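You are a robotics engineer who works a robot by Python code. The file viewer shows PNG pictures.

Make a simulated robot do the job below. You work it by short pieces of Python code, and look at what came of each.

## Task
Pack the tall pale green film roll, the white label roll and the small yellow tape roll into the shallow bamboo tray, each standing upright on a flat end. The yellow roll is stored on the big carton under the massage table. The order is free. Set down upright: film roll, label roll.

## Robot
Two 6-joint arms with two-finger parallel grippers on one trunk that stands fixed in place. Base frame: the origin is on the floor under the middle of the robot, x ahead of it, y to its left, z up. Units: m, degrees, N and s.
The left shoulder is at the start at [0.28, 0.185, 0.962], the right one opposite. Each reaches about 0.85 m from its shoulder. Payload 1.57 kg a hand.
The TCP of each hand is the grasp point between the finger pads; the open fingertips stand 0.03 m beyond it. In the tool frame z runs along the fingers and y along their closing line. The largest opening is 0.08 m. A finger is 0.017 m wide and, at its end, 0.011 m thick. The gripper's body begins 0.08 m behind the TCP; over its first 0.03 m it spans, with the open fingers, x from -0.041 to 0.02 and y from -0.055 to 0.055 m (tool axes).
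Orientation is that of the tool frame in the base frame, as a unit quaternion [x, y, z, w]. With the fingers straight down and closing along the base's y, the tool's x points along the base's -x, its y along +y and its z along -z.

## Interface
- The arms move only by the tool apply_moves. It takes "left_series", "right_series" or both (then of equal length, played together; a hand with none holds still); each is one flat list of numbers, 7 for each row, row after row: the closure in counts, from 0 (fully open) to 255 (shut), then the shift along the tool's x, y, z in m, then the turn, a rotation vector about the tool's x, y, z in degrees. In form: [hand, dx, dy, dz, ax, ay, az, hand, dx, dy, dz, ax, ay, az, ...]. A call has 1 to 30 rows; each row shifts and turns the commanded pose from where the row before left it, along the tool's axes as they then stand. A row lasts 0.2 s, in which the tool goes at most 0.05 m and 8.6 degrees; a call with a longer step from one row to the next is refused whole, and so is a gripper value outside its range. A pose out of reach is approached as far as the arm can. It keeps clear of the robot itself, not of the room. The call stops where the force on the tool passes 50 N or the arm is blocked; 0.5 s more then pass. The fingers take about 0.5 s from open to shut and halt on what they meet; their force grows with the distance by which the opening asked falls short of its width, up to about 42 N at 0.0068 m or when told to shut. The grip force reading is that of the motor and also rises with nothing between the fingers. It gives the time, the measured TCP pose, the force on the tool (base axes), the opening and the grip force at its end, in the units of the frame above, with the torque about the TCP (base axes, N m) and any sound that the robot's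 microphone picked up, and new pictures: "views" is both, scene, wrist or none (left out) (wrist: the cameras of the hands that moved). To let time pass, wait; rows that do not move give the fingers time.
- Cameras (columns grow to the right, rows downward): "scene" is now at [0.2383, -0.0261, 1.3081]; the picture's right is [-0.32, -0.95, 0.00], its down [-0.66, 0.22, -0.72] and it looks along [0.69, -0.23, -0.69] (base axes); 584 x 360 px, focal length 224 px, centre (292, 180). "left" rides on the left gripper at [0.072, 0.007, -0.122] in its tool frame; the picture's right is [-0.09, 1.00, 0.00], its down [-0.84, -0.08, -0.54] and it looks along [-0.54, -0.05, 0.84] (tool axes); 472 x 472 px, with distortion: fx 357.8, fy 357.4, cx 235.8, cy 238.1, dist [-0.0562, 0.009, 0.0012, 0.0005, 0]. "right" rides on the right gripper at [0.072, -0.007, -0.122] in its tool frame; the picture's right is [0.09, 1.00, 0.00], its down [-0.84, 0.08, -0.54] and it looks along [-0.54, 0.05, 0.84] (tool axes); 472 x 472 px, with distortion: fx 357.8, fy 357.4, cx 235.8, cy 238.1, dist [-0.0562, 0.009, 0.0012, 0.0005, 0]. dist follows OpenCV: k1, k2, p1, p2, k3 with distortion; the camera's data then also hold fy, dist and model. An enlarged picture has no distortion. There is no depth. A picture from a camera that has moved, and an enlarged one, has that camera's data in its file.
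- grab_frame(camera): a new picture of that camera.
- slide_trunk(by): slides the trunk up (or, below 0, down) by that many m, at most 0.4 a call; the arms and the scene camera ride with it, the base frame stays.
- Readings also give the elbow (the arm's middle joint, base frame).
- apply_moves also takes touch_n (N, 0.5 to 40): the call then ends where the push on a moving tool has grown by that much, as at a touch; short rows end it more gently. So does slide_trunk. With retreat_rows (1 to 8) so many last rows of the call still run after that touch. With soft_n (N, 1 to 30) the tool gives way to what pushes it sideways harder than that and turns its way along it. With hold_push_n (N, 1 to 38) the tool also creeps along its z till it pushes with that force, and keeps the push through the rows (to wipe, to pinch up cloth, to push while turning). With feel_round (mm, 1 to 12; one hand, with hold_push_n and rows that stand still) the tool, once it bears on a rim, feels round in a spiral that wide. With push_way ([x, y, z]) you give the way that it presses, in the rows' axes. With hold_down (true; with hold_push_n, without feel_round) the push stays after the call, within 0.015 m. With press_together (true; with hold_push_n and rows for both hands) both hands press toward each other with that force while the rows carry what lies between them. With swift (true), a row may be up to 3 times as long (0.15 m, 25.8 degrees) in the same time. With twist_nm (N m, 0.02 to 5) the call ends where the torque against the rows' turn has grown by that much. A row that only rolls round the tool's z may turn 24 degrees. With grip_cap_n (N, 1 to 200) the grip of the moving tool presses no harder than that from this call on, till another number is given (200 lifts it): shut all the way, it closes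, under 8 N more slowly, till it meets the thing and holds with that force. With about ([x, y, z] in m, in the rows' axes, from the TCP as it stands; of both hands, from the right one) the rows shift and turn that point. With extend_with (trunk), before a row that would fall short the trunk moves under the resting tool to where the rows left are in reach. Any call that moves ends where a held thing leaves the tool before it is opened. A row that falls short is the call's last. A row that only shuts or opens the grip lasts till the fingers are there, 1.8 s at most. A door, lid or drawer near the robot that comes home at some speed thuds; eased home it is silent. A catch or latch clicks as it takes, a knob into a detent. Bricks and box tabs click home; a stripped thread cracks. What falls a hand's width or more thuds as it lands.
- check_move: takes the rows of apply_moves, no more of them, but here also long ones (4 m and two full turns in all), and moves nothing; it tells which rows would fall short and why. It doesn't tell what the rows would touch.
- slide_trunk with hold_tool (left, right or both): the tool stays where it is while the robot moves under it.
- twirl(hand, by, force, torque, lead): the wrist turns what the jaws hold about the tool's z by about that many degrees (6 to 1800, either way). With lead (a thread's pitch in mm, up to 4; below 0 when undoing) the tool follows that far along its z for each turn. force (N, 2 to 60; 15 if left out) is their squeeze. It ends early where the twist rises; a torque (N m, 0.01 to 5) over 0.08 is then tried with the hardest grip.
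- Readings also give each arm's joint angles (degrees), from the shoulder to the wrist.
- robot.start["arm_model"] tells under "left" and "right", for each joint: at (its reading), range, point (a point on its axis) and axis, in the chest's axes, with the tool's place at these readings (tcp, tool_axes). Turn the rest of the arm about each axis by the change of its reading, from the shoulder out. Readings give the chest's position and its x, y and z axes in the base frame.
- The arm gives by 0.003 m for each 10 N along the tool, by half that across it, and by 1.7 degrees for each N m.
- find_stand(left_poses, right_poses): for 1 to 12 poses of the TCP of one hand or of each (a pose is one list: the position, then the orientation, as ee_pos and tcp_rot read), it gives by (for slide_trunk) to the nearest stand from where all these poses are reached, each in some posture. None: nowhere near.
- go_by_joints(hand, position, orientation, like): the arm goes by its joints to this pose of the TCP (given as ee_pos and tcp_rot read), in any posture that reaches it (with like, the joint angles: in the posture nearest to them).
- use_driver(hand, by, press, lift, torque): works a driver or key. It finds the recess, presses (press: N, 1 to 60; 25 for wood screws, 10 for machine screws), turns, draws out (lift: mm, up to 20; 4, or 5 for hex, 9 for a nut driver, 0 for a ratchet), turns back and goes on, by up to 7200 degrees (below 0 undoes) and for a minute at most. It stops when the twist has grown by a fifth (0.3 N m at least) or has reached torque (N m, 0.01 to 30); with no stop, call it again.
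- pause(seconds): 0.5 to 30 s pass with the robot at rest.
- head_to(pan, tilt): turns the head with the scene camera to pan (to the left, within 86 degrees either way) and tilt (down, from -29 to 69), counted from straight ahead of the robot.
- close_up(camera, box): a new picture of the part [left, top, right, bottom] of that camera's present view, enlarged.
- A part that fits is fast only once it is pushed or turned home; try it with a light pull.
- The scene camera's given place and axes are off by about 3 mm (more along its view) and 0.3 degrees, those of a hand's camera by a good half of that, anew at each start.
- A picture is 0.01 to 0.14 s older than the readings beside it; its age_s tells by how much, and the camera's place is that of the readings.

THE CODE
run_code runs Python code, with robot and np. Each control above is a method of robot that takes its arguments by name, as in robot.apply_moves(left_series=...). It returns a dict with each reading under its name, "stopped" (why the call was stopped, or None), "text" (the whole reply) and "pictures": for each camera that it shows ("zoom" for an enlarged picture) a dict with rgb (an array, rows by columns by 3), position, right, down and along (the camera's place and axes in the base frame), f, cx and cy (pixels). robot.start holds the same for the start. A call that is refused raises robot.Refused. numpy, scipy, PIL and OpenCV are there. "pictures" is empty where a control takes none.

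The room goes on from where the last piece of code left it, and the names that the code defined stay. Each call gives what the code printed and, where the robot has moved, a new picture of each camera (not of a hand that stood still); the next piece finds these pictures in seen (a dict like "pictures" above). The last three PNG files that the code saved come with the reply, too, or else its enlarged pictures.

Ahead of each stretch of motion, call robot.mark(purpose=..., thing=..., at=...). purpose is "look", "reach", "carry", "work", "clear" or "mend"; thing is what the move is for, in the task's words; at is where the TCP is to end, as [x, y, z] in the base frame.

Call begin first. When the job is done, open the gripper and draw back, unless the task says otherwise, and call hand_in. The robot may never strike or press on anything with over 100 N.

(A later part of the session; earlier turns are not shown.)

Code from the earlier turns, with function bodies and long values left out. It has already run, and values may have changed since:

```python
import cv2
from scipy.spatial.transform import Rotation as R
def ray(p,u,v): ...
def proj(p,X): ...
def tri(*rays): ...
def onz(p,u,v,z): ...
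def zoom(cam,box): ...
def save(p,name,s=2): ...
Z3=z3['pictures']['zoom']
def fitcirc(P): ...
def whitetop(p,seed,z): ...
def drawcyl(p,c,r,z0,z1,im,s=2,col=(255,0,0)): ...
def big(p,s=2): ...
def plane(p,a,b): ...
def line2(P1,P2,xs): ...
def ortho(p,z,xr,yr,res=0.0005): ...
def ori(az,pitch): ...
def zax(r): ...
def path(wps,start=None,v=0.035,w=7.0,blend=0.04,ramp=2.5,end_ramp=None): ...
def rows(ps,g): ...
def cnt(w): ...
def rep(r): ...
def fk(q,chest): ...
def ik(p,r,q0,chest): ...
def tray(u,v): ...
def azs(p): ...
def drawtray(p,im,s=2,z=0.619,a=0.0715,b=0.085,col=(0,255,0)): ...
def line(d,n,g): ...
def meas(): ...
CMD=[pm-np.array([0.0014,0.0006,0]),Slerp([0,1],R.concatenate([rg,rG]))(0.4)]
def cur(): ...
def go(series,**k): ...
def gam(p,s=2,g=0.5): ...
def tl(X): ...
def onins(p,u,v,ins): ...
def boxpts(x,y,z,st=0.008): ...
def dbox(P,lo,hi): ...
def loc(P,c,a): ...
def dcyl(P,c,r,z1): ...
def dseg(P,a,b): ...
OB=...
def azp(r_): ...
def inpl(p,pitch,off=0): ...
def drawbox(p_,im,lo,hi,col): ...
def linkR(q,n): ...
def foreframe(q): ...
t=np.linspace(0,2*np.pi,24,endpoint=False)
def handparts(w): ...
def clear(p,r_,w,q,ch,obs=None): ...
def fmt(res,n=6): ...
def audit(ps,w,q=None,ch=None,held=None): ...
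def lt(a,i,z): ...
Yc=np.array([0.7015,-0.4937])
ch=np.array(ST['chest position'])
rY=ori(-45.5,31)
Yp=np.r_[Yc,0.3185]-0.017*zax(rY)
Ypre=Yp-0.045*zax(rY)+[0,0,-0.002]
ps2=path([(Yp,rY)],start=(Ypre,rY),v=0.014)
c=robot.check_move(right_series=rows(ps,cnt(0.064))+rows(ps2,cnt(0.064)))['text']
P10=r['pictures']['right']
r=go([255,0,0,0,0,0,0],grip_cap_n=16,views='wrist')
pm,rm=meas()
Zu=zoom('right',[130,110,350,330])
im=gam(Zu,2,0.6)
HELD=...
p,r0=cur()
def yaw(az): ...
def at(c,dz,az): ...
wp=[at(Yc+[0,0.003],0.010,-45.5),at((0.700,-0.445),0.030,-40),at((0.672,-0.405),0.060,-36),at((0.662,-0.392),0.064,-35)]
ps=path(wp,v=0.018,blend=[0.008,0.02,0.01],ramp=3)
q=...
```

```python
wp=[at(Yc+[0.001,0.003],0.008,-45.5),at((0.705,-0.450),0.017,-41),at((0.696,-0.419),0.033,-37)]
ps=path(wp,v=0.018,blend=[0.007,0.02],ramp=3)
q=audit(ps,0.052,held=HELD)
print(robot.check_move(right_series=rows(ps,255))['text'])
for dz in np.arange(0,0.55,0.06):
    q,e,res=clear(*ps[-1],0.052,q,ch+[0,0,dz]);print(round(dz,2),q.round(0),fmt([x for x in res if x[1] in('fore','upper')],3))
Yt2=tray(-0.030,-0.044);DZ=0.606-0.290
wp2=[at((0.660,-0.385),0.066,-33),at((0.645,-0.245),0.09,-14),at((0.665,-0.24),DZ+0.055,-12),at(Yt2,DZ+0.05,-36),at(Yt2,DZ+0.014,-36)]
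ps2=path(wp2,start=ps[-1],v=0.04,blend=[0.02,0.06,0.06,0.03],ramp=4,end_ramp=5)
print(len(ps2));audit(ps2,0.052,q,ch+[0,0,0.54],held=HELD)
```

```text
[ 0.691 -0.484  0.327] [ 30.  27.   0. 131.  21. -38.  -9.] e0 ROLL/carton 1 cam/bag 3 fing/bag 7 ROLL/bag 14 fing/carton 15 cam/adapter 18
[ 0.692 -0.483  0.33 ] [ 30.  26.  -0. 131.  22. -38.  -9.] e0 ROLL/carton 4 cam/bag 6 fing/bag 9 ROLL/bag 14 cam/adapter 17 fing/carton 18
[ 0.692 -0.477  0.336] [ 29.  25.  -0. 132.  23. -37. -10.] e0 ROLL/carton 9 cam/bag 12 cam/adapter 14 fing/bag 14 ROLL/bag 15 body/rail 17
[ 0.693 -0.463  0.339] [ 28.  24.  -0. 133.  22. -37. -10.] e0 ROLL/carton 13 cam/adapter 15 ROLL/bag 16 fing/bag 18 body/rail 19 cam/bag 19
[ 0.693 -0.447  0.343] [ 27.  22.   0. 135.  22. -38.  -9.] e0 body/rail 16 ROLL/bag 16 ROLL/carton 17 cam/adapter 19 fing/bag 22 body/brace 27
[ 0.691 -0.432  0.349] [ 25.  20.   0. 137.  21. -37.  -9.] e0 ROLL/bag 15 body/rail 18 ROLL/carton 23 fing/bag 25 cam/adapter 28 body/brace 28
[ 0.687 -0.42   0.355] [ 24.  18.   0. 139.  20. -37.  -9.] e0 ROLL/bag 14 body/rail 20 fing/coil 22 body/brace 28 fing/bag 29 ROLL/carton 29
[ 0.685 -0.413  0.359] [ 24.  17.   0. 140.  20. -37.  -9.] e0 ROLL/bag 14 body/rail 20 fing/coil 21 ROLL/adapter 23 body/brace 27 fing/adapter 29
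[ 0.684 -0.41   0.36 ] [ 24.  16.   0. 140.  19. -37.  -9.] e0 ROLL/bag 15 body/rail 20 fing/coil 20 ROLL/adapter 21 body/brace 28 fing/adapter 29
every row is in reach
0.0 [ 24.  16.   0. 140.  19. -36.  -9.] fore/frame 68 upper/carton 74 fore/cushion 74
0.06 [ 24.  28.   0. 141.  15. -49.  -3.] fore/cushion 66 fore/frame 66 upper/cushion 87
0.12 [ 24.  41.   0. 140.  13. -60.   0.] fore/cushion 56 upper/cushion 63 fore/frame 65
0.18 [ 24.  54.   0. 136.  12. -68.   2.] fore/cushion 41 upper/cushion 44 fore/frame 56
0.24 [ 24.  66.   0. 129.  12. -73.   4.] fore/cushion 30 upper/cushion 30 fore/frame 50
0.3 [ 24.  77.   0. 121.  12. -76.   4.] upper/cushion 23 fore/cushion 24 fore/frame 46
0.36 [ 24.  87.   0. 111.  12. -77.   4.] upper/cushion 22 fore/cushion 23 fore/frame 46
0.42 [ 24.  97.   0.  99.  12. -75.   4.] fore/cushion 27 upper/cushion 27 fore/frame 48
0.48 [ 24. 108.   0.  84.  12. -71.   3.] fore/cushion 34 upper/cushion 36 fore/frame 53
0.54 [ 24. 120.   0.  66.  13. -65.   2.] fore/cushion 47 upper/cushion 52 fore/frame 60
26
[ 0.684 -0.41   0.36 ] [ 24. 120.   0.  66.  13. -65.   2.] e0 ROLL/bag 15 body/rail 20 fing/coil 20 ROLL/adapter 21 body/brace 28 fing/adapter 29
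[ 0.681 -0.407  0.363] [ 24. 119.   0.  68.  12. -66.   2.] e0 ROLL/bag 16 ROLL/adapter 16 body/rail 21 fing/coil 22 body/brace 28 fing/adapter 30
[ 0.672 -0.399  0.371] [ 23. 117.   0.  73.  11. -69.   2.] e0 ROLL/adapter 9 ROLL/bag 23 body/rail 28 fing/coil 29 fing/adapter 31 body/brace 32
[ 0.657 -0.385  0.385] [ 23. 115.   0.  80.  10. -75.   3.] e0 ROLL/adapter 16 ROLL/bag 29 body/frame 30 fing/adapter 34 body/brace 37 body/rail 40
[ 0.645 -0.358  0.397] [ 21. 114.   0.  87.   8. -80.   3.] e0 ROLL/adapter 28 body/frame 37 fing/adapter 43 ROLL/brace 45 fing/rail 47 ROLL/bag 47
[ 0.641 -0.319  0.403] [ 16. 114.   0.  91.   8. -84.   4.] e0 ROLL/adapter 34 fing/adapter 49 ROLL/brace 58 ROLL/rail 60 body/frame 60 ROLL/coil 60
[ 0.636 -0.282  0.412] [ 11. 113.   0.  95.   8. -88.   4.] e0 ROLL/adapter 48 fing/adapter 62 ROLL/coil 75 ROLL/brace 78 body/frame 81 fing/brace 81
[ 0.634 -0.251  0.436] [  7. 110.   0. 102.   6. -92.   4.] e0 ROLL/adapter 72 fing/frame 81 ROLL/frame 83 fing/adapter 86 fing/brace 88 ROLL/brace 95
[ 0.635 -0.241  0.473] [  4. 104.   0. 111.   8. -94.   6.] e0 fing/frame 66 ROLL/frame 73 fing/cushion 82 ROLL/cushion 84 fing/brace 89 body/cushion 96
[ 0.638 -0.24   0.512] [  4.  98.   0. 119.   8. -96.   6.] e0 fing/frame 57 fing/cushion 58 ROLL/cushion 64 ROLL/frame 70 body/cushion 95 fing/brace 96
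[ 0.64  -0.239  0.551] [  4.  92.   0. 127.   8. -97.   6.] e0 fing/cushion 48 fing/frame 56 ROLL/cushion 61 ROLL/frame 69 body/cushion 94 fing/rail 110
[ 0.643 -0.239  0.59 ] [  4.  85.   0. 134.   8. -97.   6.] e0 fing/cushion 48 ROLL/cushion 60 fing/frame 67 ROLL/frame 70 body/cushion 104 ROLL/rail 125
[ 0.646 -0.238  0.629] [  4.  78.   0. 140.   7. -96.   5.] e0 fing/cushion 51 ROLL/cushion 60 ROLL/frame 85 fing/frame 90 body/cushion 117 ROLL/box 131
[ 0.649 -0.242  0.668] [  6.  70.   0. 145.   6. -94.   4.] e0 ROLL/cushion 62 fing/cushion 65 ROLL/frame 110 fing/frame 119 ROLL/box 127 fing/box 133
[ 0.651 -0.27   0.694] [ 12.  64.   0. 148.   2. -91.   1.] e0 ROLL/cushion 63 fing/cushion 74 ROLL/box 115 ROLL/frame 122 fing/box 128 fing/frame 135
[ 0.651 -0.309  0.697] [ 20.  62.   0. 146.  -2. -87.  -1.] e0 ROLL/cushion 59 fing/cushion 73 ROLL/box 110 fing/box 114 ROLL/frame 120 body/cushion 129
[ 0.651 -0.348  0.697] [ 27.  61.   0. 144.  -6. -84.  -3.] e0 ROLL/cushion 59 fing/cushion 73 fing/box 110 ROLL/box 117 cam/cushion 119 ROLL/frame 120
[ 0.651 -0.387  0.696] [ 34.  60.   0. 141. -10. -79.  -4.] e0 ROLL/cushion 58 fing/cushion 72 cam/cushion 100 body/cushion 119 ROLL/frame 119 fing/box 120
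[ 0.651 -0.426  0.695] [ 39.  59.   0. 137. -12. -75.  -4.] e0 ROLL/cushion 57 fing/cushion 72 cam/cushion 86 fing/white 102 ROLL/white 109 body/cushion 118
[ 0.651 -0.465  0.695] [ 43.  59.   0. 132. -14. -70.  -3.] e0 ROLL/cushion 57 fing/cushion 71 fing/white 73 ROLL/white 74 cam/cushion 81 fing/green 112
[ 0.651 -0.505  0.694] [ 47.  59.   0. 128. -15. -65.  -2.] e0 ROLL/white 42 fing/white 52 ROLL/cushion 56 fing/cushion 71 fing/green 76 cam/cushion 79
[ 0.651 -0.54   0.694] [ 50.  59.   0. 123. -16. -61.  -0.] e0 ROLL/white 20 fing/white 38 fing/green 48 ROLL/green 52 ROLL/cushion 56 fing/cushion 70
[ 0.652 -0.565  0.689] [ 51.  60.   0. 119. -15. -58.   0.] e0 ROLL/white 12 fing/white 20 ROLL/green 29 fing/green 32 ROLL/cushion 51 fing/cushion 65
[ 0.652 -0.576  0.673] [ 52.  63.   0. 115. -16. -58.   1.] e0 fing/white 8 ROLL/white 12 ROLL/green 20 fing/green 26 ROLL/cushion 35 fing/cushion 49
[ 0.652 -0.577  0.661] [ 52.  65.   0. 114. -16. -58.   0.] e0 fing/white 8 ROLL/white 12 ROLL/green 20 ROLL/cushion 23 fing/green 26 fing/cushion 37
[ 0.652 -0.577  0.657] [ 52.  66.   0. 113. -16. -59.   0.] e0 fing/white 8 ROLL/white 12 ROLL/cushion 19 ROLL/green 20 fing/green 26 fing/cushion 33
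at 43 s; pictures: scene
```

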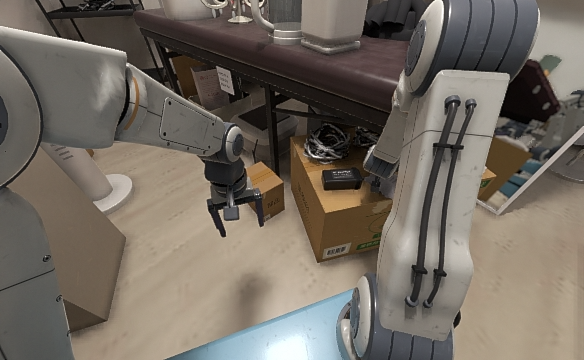

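```python
wp=[at(Yc+[0.001,0.003],0.008,-45.5),at((0.706,-0.448),0.017,-41),at((0.691,-0.413),0.043,-36)]
ps=path(wp,v=0.018,blend=[0.007,0.02],ramp=3)
q=audit(ps[4:],0.052,held=HELD)
print(clear(*ps[-1],0.052,np.array([24,118,0,70,12,-66,2.]),ch+[0,0,0.54])[0])
c=robot.check_move(right_series=rows(ps,255))['text'];print(c)
YT=at(Yt2,DZ,-36)[0]
if 'every row' in c:
    robot.mark(purpose='carry',thing='small yellow tape roll',at=YT.tolist())
    r=go(rows(ps,255),views='both')
    P12=r['pictures']['right'];pm,rm=meas()
    Zv=zoom('right',[130,90,350,310]);im=gam(Zv,2,0.6)
    for u in np.int32(proj(Zv,pm+rm.apply(HELD))*2): cv2.circle(im,tuple(map(int,u)),2,(255,0,0),-1)
    save(im,'a.png',1)
```

```text
[ 0.694 -0.449  0.342] [ 27.  23.   0. 135.  22. -38. -10.] e0 ROLL/carton 16 body/rail 16 cam/adapter 17 ROLL/bag 17 fing/bag 21 body/brace 26
[ 0.692 -0.435  0.348] [ 25.  20.  -0. 137.  22. -37. -10.] e0 ROLL/bag 16 body/rail 18 ROLL/carton 22 cam/adapter 25 fing/bag 25 body/brace 27
[ 0.687 -0.422  0.357] [ 25.  18.  -0. 139.  20. -37.  -9.] e0 ROLL/bag 14 body/rail 17 fing/coil 24 body/brace 26 fing/bag 30 ROLL/carton 31
[ 0.683 -0.412  0.364] [ 24.  15.  -0. 140.  19. -36.  -9.] e0 body/rail 16 ROLL/bag 18 ROLL/adapter 21 fing/coil 23 body/brace 24 fing/adapter 33
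[ 0.68  -0.406  0.369] [ 24.  14.  -0. 141.  19. -35.  -9.] e0 ROLL/adapter 16 body/rail 19 ROLL/bag 21 fing/coil 25 body/brace 26 ROLL/coil 32
[ 0.679 -0.404  0.37 ] [ 24.  13.  -0. 141.  19. -35.  -9.] e0 ROLL/adapter 14 body/rail 20 ROLL/bag 23 fing/coil 25 body/brace 26 ROLL/coil 32
[ 23.6224 117.5835   0.      70.9835  11.4453 -67.5026   2.0502]
every row is in reach
t: 44.9
right_ee_pos: [0.6788, -0.4037, 0.3697]
right_tcp_rot: [0.27, 0.826, -0.154, 0.47]
right_force: [-0.1, 0.0, -0.9]
right_torque: [0.03, -0.01, -0.01]
right_grip_width: 0.0512
right_grip_force: 15.0
right_joint angles: [23.4, 13.1, 0.0, 142.1, 19.2, -35.4, -9.2]
right_elbow: [0.3823, -0.2275, 0.7351]
right joints allow a turn about the tool's z of: [180.0, -160.0]
trunk travel left (down, up): [-0.017, 0.973]
chest position: [0.2789, 0.0007, 0.4228]
chest axes: [[1.0, 0.0, -0.0001], [0.0, 1.0, 0.0], [0.0001, 0.0, 1.0]]
head pan, tilt: [-18.4, 43.7]
meas-cmd [-0.0004  0.0007 -0.0005] [ 0.2373 -0.1745  0.0365]
at 45 s; pictures: scene, right, a.png
```

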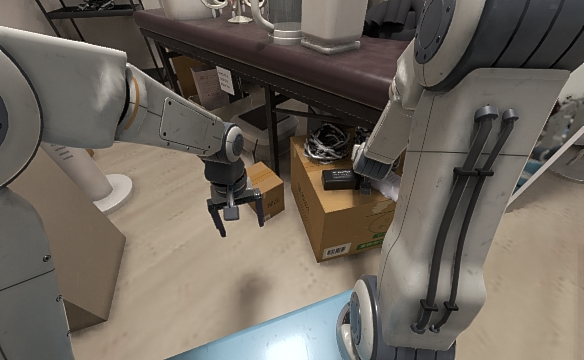

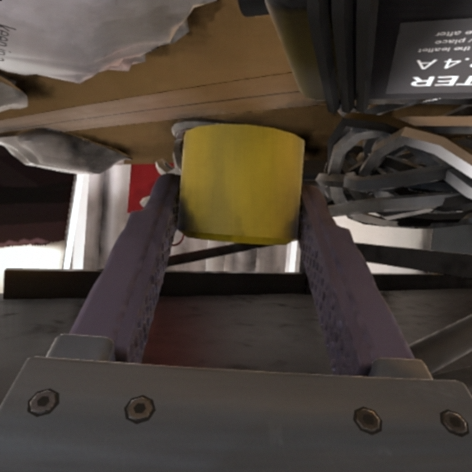

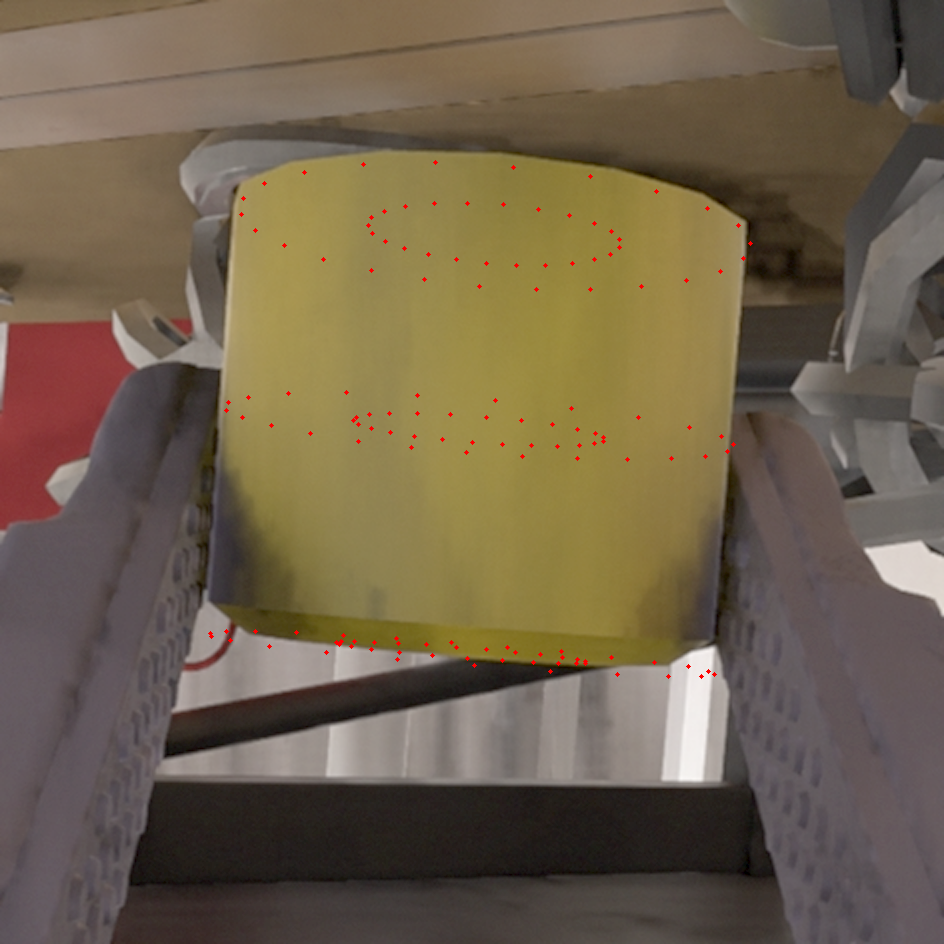

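```python
pm,rm=meas()
robot.mark(purpose='carry',thing='small yellow tape roll',at=YT.tolist())
r=robot.slide_trunk(by=0.4,hold_tool='right');rep(r)
if not r['stopped'] and np.linalg.norm(np.array(r['right_ee_pos'])-pm)<0.008 and abs(r['chest position'][2]-0.8228)<0.01:
    r=robot.slide_trunk(by=0.138,hold_tool='right');rep(r)
print(r['left_ee_pos'])
pm,rm=meas();CMD[0]=0.3*CMD[0]+0.7*pm
Yt2=tray(-0.030,-0.044)
wp2=[at((0.660,-0.385),0.070,-33),at((0.655,-0.245),0.09,-14),at((0.688,-0.232),DZ+0.04,-11),at(Yt2+[-0.004,0],DZ+0.04,-32),at(Yt2,DZ+0.016,-32)]
ps2=path(wp2,v=0.04,blend=[0.02,0.06,0.055,0.02],ramp=4,end_ramp=6)
print(len(ps2));audit(ps2,0.052,held=HELD)
print(robot.check_move(right_series=rows(ps2,255))['text'])
```

```text
t: 51.5
right_ee_pos: [0.6784, -0.4041, 0.3693]
right_tcp_rot: [0.271, 0.826, -0.154, 0.47]
right_force: [-0.1, 0.3, -0.8]
right_torque: [-0.03, 0.02, -0.01]
right_grip_width: 0.0512
right_grip_force: 15.8
right_joint angles: [23.5, 92.6, 0.0, 106.8, 11.1, -78.3, 4.3]
right_elbow: [0.5825, -0.314, 0.7697]
trunk travel left (down, up): [-0.417, 0.573]
chest position: [0.2799, 0.0009, 0.8219]
chest axes: [[1.0, 0.0, -0.0001], [0.0, 1.0, 0.0001], [0.0001, -0.0001, 1.0]]
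head pan, tilt: [-18.4, 43.7]
t: 54.1
right_ee_pos: [0.6777, -0.4048, 0.3699]
right_tcp_rot: [0.271, 0.826, -0.154, 0.47]
right_force: [-0.6, 0.6, 0.0]
right_torque: [0.0, 0.01, -0.02]
right_grip_width: 0.0512
right_grip_force: 15.7
right_joint angles: [23.6, 117.3, 0.0, 72.0, 11.7, -68.4, 2.2]
right_elbow: [0.533, -0.2954, 0.7768]
trunk travel left (down, up): [-0.555, 0.435]
chest position: [0.2802, -0.0003, 0.9603]
chest axes: [[1.0, 0.0, -0.0001], [0.0, 1.0, 0.0001], [0.0001, -0.0001, 1.0]]
head pan, tilt: [-18.4, 43.6]
[0.5774, -0.0106, 0.8666]
26
[ 0.678 -0.405  0.37 ] [ 24. 117.  -0.  72.  12. -68.   2.] e0 ROLL/adapter 14 body/rail 21 ROLL/bag 22 fing/coil 26 body/brace 27 ROLL/coil 33
[ 0.675 -0.402  0.373] [ 24. 117.   0.  74.  11. -69.   2.] e0 ROLL/adapter 12 body/rail 24 ROLL/bag 25 fing/coil 29 body/brace 29 body/frame 31
[ 0.666 -0.394  0.381] [ 23. 115.  -0.  78.  10. -73.   3.] e0 ROLL/adapter 12 body/frame 28 ROLL/bag 29 body/brace 30 body/rail 32 fing/adapter 37
[ 0.652 -0.378  0.393] [ 22. 114.  -0.  85.  10. -77.   4.] e0 ROLL/adapter 24 body/frame 28 ROLL/bag 37 fing/rail 39 fing/adapter 40 body/brace 42
[ 0.646 -0.348  0.402] [ 19. 113.  -0.  90.   8. -82.   4.] e0 ROLL/adapter 32 body/frame 40 ROLL/brace 43 ROLL/rail 46 fing/rail 48 fing/adapter 48
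[ 0.644 -0.309  0.407] [ 14. 113.  -0.  93.   8. -85.   4.] e0 ROLL/adapter 39 fing/adapter 52 ROLL/brace 59 ROLL/coil 60 body/frame 62 ROLL/rail 62
[ 0.643 -0.272  0.417] [  9. 112.  -0.  97.   8. -88.   5.] e0 ROLL/adapter 53 fing/adapter 68 ROLL/coil 76 ROLL/brace 79 fing/brace 79 fing/frame 81
[ 0.645 -0.246  0.445] [  5. 108.  -0. 104.   8. -91.   5.] e0 fing/frame 75 ROLL/frame 77 ROLL/adapter 81 fing/brace 83 ROLL/brace 93 body/cushion 93
[ 0.649 -0.238  0.483] [  3. 102.  -0. 112.   9. -93.   6.] e0 fing/frame 57 ROLL/frame 66 fing/cushion 72 ROLL/cushion 74 fing/brace 85 body/cushion 91
[ 0.654 -0.237  0.522] [  3.  95.  -0. 120.   9. -94.   6.] e0 fing/cushion 49 fing/frame 52 ROLL/cushion 57 ROLL/frame 65 body/cushion 89 fing/brace 95
[ 0.659 -0.235  0.56 ] [  3.  88.  -0. 127.   8. -94.   6.] e0 fing/cushion 43 fing/frame 53 ROLL/cushion 56 ROLL/frame 64 body/cushion 90 fing/rail 109
[ 0.663 -0.233  0.599] [  2.  81.  -0. 133.   8. -93.   5.] e0 fing/cushion 43 ROLL/cushion 56 fing/frame 67 ROLL/frame 67 body/cushion 101 ROLL/box 118
[ 0.668 -0.232  0.638] [  2.  74.  -0. 139.   8. -91.   5.] e0 fing/cushion 49 ROLL/cushion 55 ROLL/frame 87 fing/frame 93 ROLL/box 115 body/cushion 116
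[ 0.671 -0.247  0.673] [  7.  66.  -0. 143.   4. -89.   2.] e0 ROLL/cushion 53 fing/cushion 59 ROLL/box 105 ROLL/frame 107 fing/box 110 fing/frame 117
[ 0.67  -0.283  0.683] [ 14.  64.  -0. 144.   0. -86.   0.] e0 ROLL/cushion 46 fing/cushion 60 ROLL/box 94 fing/box 105 ROLL/frame 107 body/cushion 120
[ 0.667 -0.322  0.683] [ 22.  63.  -0. 142.  -5. -84.  -2.] e0 ROLL/cushion 45 fing/cushion 59 ROLL/box 96 fing/box 96 ROLL/frame 106 body/cushion 110
[ 0.664 -0.361  0.683] [ 29.  62.  -0. 140.  -9. -81.  -4.] e0 ROLL/cushion 45 fing/cushion 59 cam/cushion 96 fing/box 101 body/cushion 106 ROLL/frame 106
[ 0.661 -0.4    0.683] [ 36.  61.  -0. 137. -13. -77.  -5.] e0 ROLL/cushion 45 fing/cushion 59 cam/cushion 79 body/cushion 106 ROLL/frame 106 fing/box 115
[ 0.658 -0.439  0.683] [ 41.  61.  -0. 133. -16. -73.  -4.] e0 ROLL/cushion 45 fing/cushion 59 cam/cushion 70 fing/white 86 ROLL/white 95 body/cushion 106
[ 0.655 -0.478  0.683] [ 46.  60.  -0. 129. -18. -68.  -3.] e0 ROLL/cushion 45 fing/white 58 fing/cushion 59 ROLL/white 62 cam/cushion 68 fing/green 98
[ 0.652 -0.514  0.683] [ 50.  60.  -0. 125. -21. -64.  -2.] e0 ROLL/white 35 fing/white 43 ROLL/cushion 45 fing/cushion 59 fing/green 67 cam/cushion 68
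[ 0.65  -0.543  0.683] [ 52.  61.  -0. 121. -22. -61.  -1.] e0 ROLL/white 20 fing/white 35 fing/green 45 ROLL/cushion 45 ROLL/green 50 fing/cushion 59
[ 0.648 -0.565  0.682] [ 54.  61.  -0. 118. -22. -58.   0.] e0 ROLL/white 15 fing/white 21 ROLL/green 32 fing/green 33 ROLL/cushion 44 fing/cushion 59
[ 0.649 -0.576  0.672] [ 55.  63.  -0. 115. -23. -57.   1.] e0 fing/white 13 ROLL/white 13 ROLL/green 22 fing/green 26 ROLL/cushion 34 fing/cushion 48
[ 0.65  -0.578  0.662] [ 55.  65.  -0. 114. -23. -58.   1.] e0 fing/white 11 ROLL/white 12 ROLL/green 20 fing/green 24 ROLL/cushion 24 fing/cushion 39
[ 0.651 -0.578  0.659] [ 54.  65.  -0. 113. -23. -58.   1.] e0 fing/white 10 ROLL/white 11 ROLL/green 20 ROLL/cushion 21 fing/green 24 fing/cushion 35
every row is in reach
at 54 s; pictures: scene, left
```

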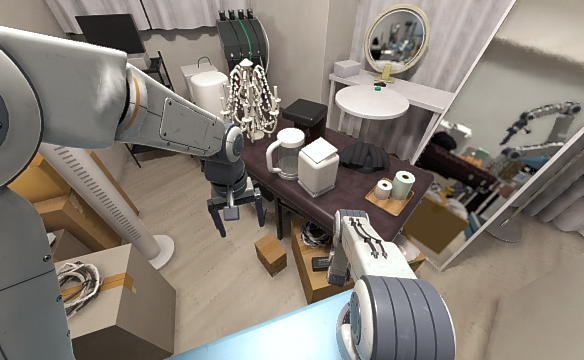

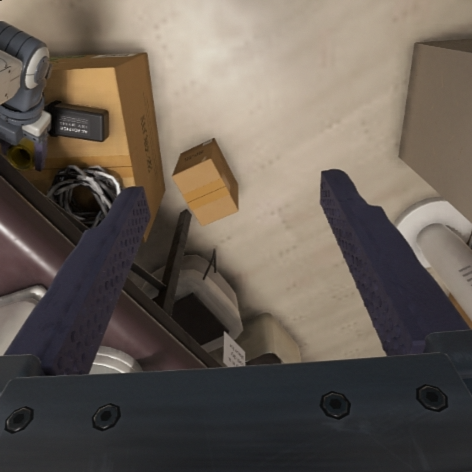

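```python
Zw=zoom('scene',[355,163,425,225]);im=big(Zw);drawtray(Zw,im,z=0.613,a=0.069,b=0.083)
drawcyl(Zw,(.7285,-.5815),.0275,.606,.666,im);drawcyl(Zw,(.7105,-.650),.035,.606,.706,im);drawcyl(Zw,Yt2,.026,.606,.606,im,col=(0,0,255));save(im,'a.png',1)
```

```text
at 54 s; pictures: a.png
```

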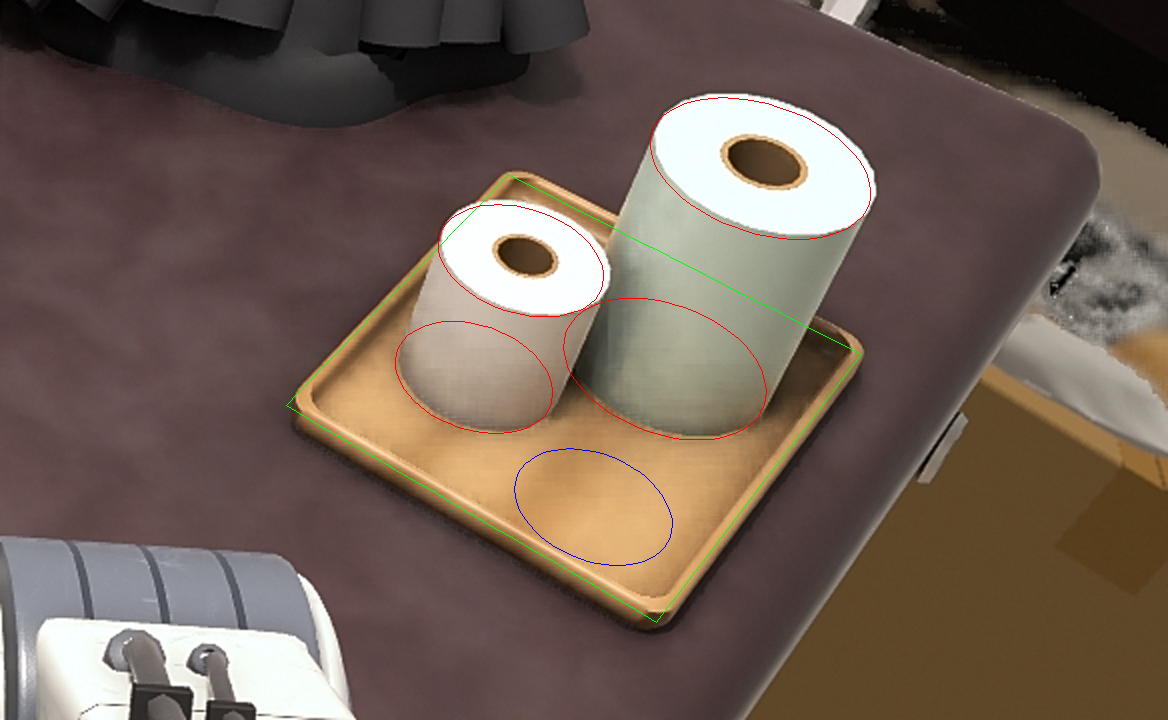

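```python
YT=at(Yt2,DZ,-32)[0]
robot.mark(purpose='carry',thing='small yellow tape roll',at=YT.tolist())
r=go(rows(ps2,255),views='both')
pm,rm=meas();P13=r['pictures']['right']
Hc=(pm+rm.apply(HELD));print('held centre',Hc[:48].mean(0),'target',Yt2)
Zx=zoom('scene',[345,163,425,235])
for p_,n in((P13,'a.png'),(Zx,'b.png')):
    im=big(p_);drawtray(p_,im,z=0.613,a=0.069,b=0.083);drawcyl(p_,Yt2,.026,.606,.606,im,col=(0,0,255));drawcyl(p_,Hc[:48].mean(0),.026,Hc[:,2].min(),Hc[:,2].max(),im)
    save(im[::-1,::-1] if p_ is P13 else im,n,1)
```

```text
t: 59.4
right_ee_pos: [0.6519, -0.5773, 0.6597]
right_tcp_rot: [0.241, 0.837, -0.135, 0.473]
right_force: [0.9, -0.3, -0.7]
right_torque: [-0.02, -0.03, -0.01]
right_grip_width: 0.0512
right_grip_force: 15.4
right_joint angles: [54.3, 65.1, 0.0, 113.3, -22.8, -57.4, 0.9]
right_elbow: [0.4634, -0.4382, 1.0666]
right joints allow a turn about the tool's z of: [170.0, -170.0]
trunk travel left (down, up): [-0.555, 0.435]
chest position: [0.2802, -0.0003, 0.9601]
chest axes: [[1.0, 0.0, -0.0001], [0.0, 1.0, 0.0001], [0.0001, -0.0001, 1.0]]
head pan, tilt: [-18.4, 43.7]
meas-cmd [0.0009 0.0002 0.0005] [0.0221 0.2073 0.082 ]
held centre [ 0.6645 -0.5841  0.6226] target [ 0.6634 -0.5852]
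at 59 s; pictures: scene, right, a.png, b.png
```

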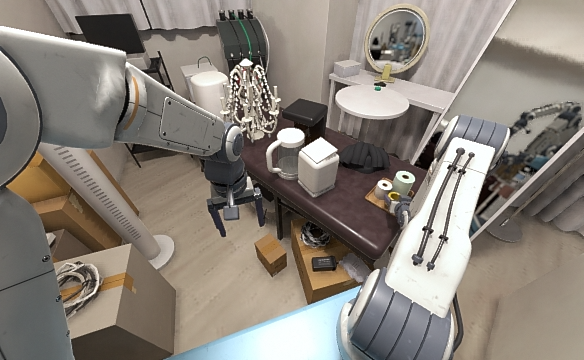

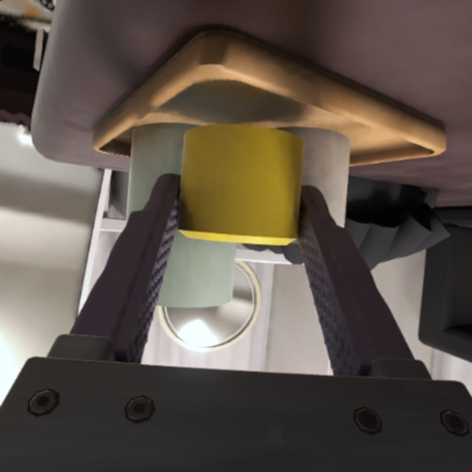

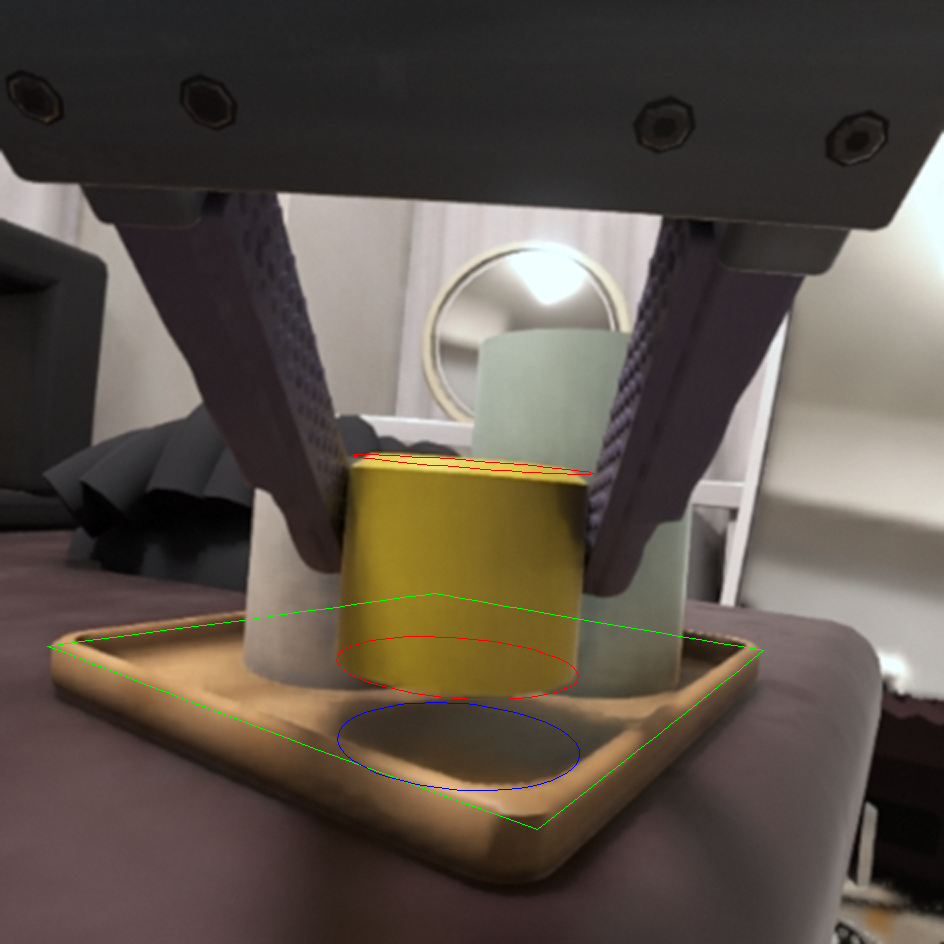

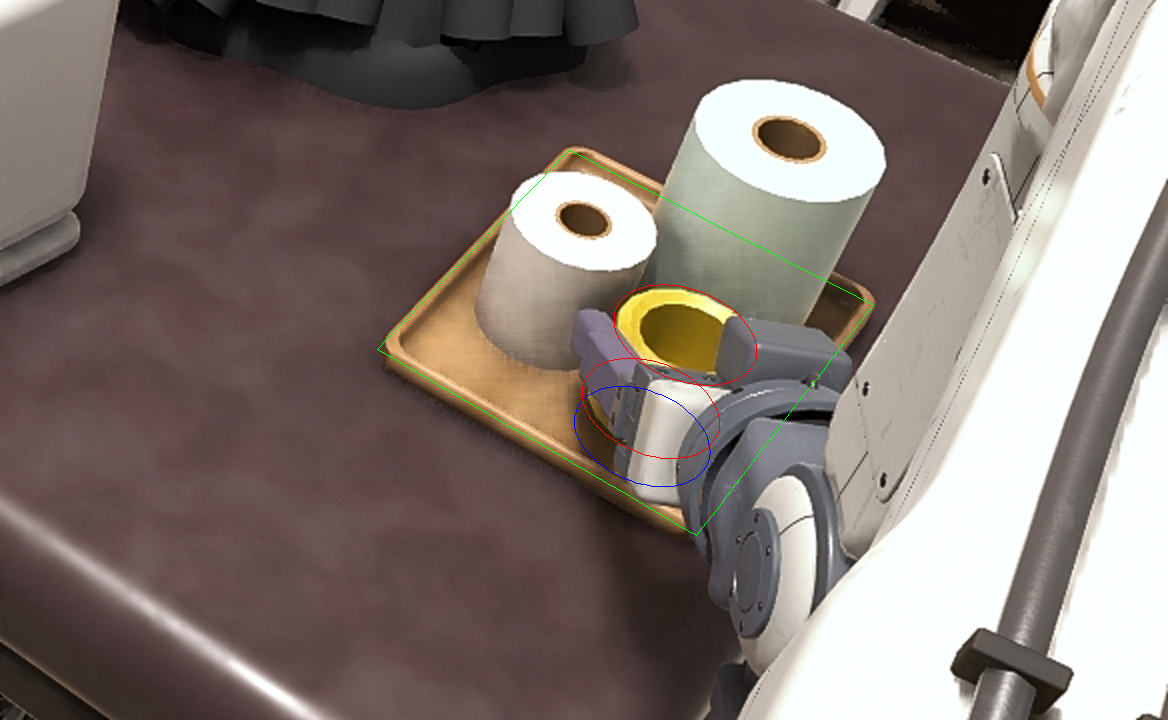

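```python
robot.mark(purpose='carry',thing='small yellow tape roll',at=YT.tolist())
r=go(line([0,-0.003,-0.024],7,255),touch_n=2.5,views='both')
pm,rm=meas();Hc=(pm+rm.apply(HELD));print('held base',Hc[:48].mean(0))
save(big(r['pictures']['right'])[::-1,::-1],'a.png',1)
```

```text
t: 61.3
right_ee_pos: [0.6509, -0.5794, 0.6422]
right_tcp_rot: [0.241, 0.836, -0.135, 0.474]
right_force: [0.0, -0.4, 1.4]
right_torque: [-0.05, -0.06, -0.03]
right_grip_width: 0.0512
right_grip_force: 15.8
right_joint angles: [54.7, 68.2, 0.0, 110.9, -23.1, -58.1, 0.6]
right_elbow: [0.4641, -0.4458, 1.0507]
right joints allow a turn about the tool's z of: [170.0, -170.0]
trunk travel left (down, up): [-0.555, 0.435]
chest position: [0.2801, -0.0003, 0.9601]
chest axes: [[1.0, 0.0, 0.0], [0.0, 1.0, 0.0001], [0.0, -0.0001, 1.0]]
head pan, tilt: [-18.4, 43.7]
stopped in row 7 (right hand): the force on the tool changed by as much as was asked; the commanded pose now lies on the row's line, as far along as the tool got
meas-cmd [-0.0004  0.0002 -0.    ] [ 0.0023 -0.0153  0.0964]
held base [ 0.6636 -0.5863  0.6052]
at 61 s; pictures: scene, right, a.png
```

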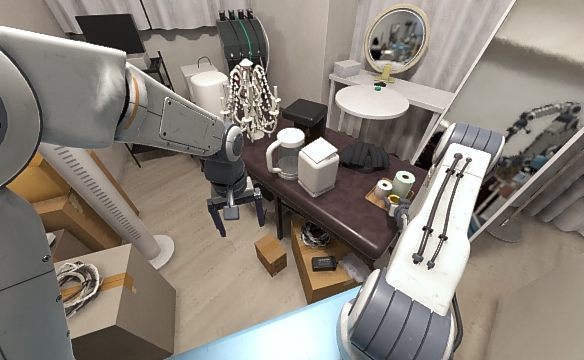

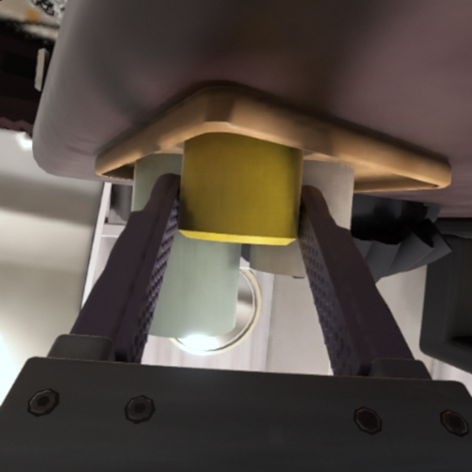

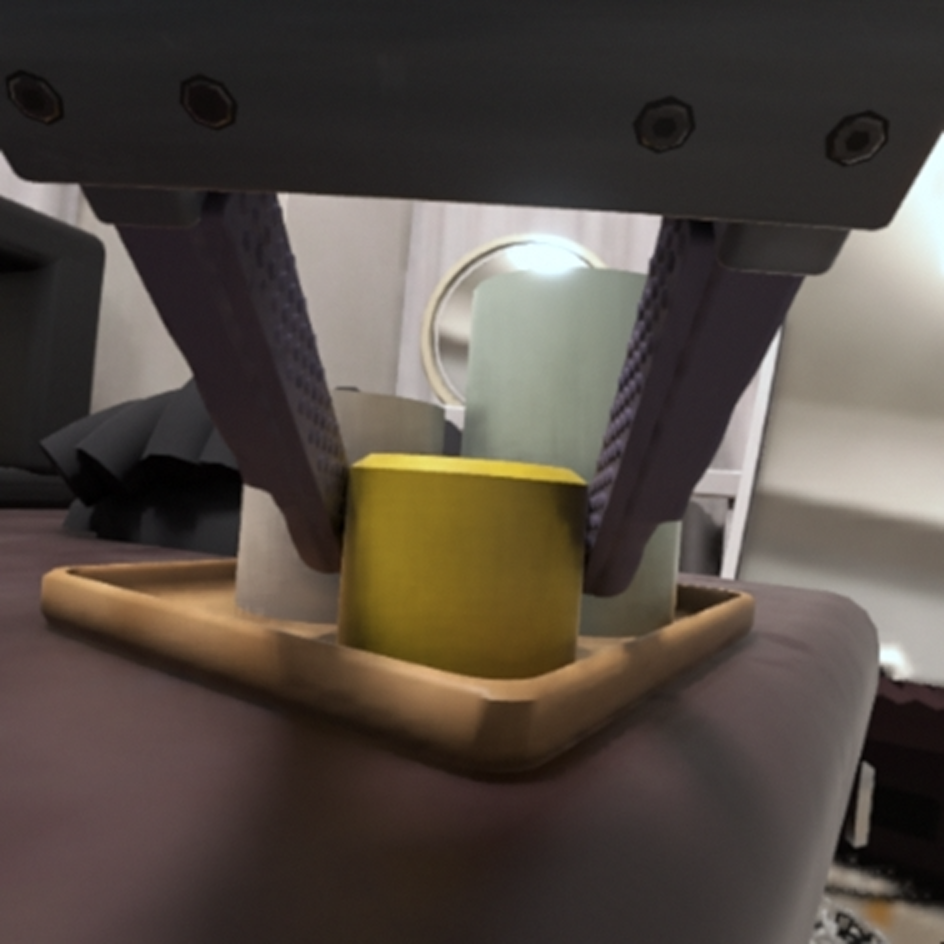

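```python
p,r0=cur();end=p-0.12*zax(r0)+[0,0,0.015]
ps=path([(end,r0)],v=0.028,ramp=3);n=len(ps)-1
s=[cnt(0.066),0,0,0,0,0,0]+rows(ps,np.interp(np.arange(n),[0,2,4],[cnt(0.066),cnt(0.066),0]))
c=robot.check_move(right_series=s)['text'];print(c);audit(ps[:2],0.066)
if 'every row' in c:
    robot.mark(purpose='clear',thing='small yellow tape roll',at=end.tolist())
    r=go(s,views='both')
    save(big(r['pictures']['right'])[::-1,::-1],'a.png',1)
    save(zoom('scene',[355,163,425,225]),'b.png')
    save(np.hstack([Z3['rgb'],zoom('left',[0,60,180,240])['rgb']]),'c.png',1)
```

```text
every row is in reach
[ 0.651 -0.58   0.642] [ 55.  68.  -0. 111. -23. -58.   1.] e0 fing/white 9 fing/cushion 18 fing/green 23 cam/cushion 29 body/cushion 65 fing/frame 79
[ 0.648 -0.578  0.645] [ 55.  68.  -0. 112. -23. -59.   0.] e0 fing/white 13 fing/cushion 21 fing/green 26 cam/cushion 31 body/cushion 68 fing/frame 82
t: 63.9
right_ee_pos: [0.5626, -0.5257, 0.7208]
right_tcp_rot: [0.241, 0.837, -0.136, 0.472]
right_force: [-0.5, -0.1, 0.5]
right_torque: [0.03, -0.01, -0.03]
right_grip_width: 0.0799
right_grip_force: 0.0
right_joint angles: [63.5, 52.8, 0.0, 137.3, -28.9, -67.7, -5.6]
right_elbow: [0.409, -0.4404, 1.1327]
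right joints allow a turn about the tool's z of: [170.0, -160.0]
trunk travel left (down, up): [-0.555, 0.435]
chest position: [0.2802, -0.0003, 0.9601]
chest axes: [[1.0, 0.0, -0.0001], [0.0, 1.0, 0.0001], [0.0001, -0.0001, 1.0]]
head pan, tilt: [-18.4, 43.7]
meas-cmd [-0.0013 -0.0007  0.0019] [ 0.137   0.2084 -0.0502]
at 64 s; pictures: scene, right, a.png, b.png, c.png
```

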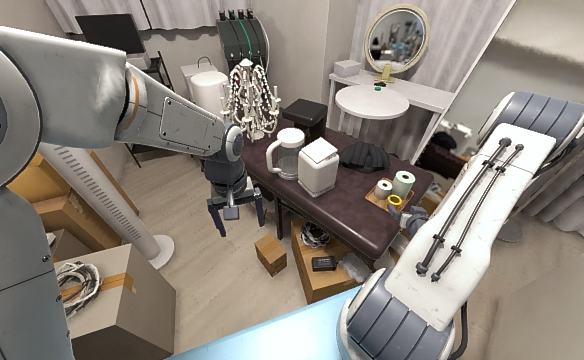

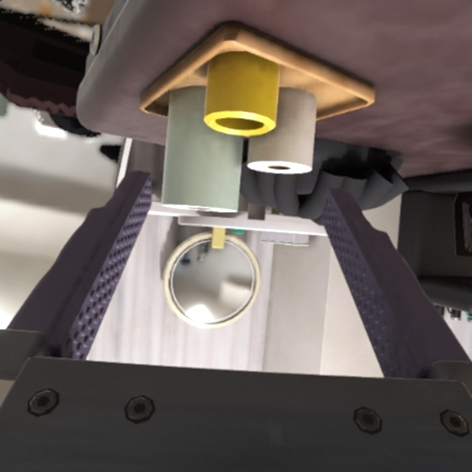

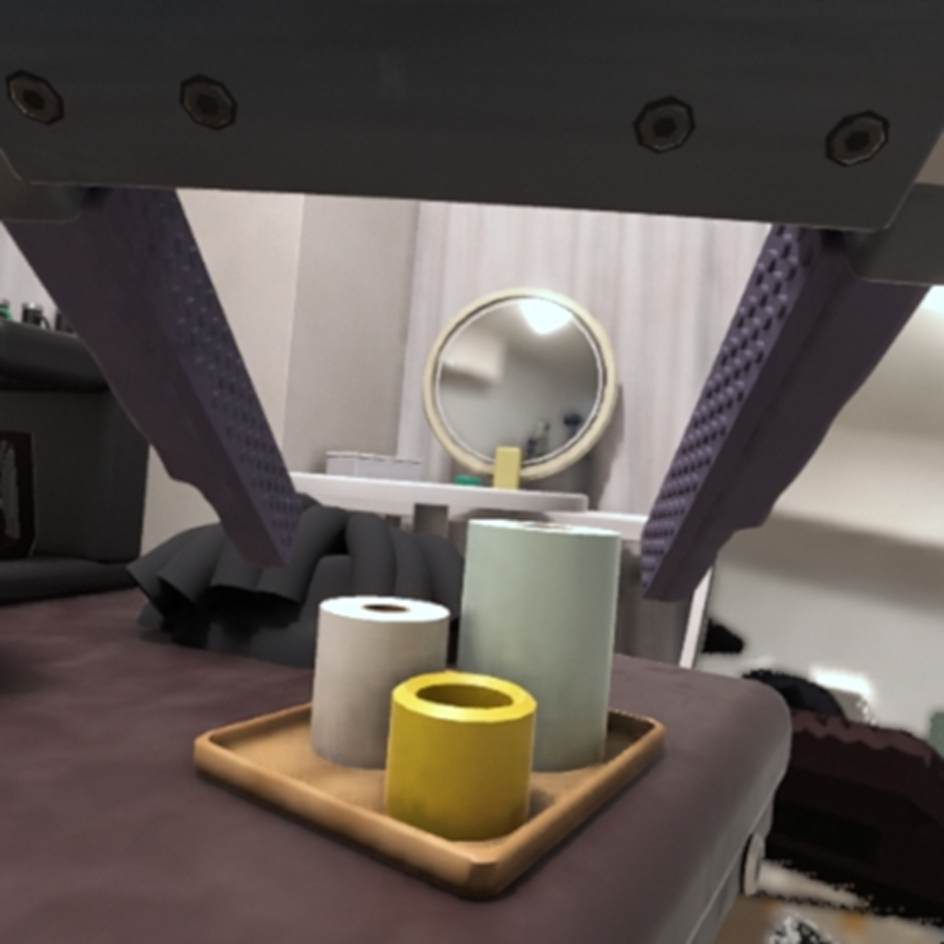

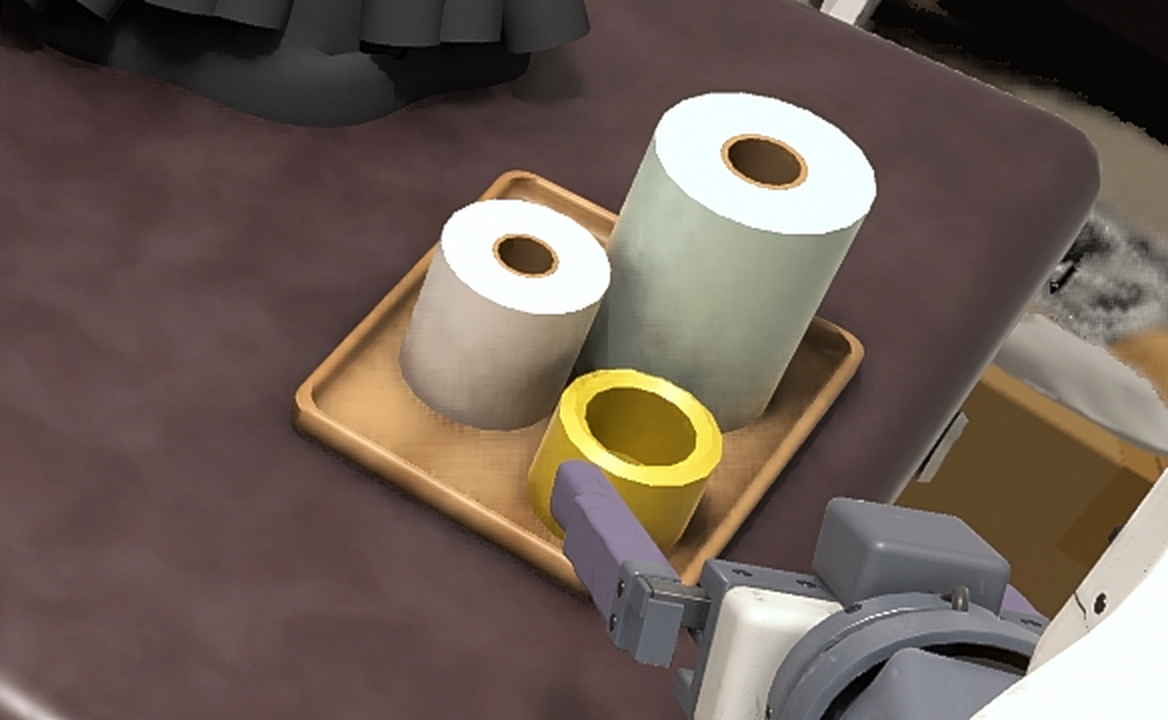

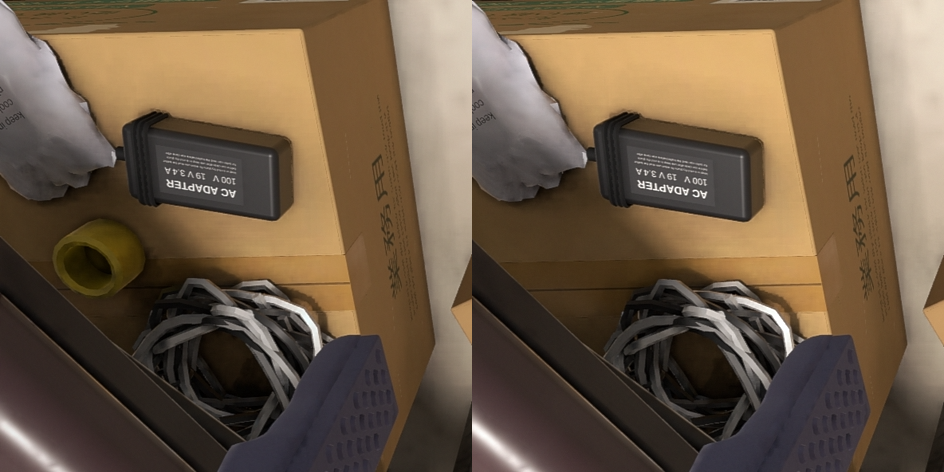

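Request:
hand_in()

```text
Handed in.
```

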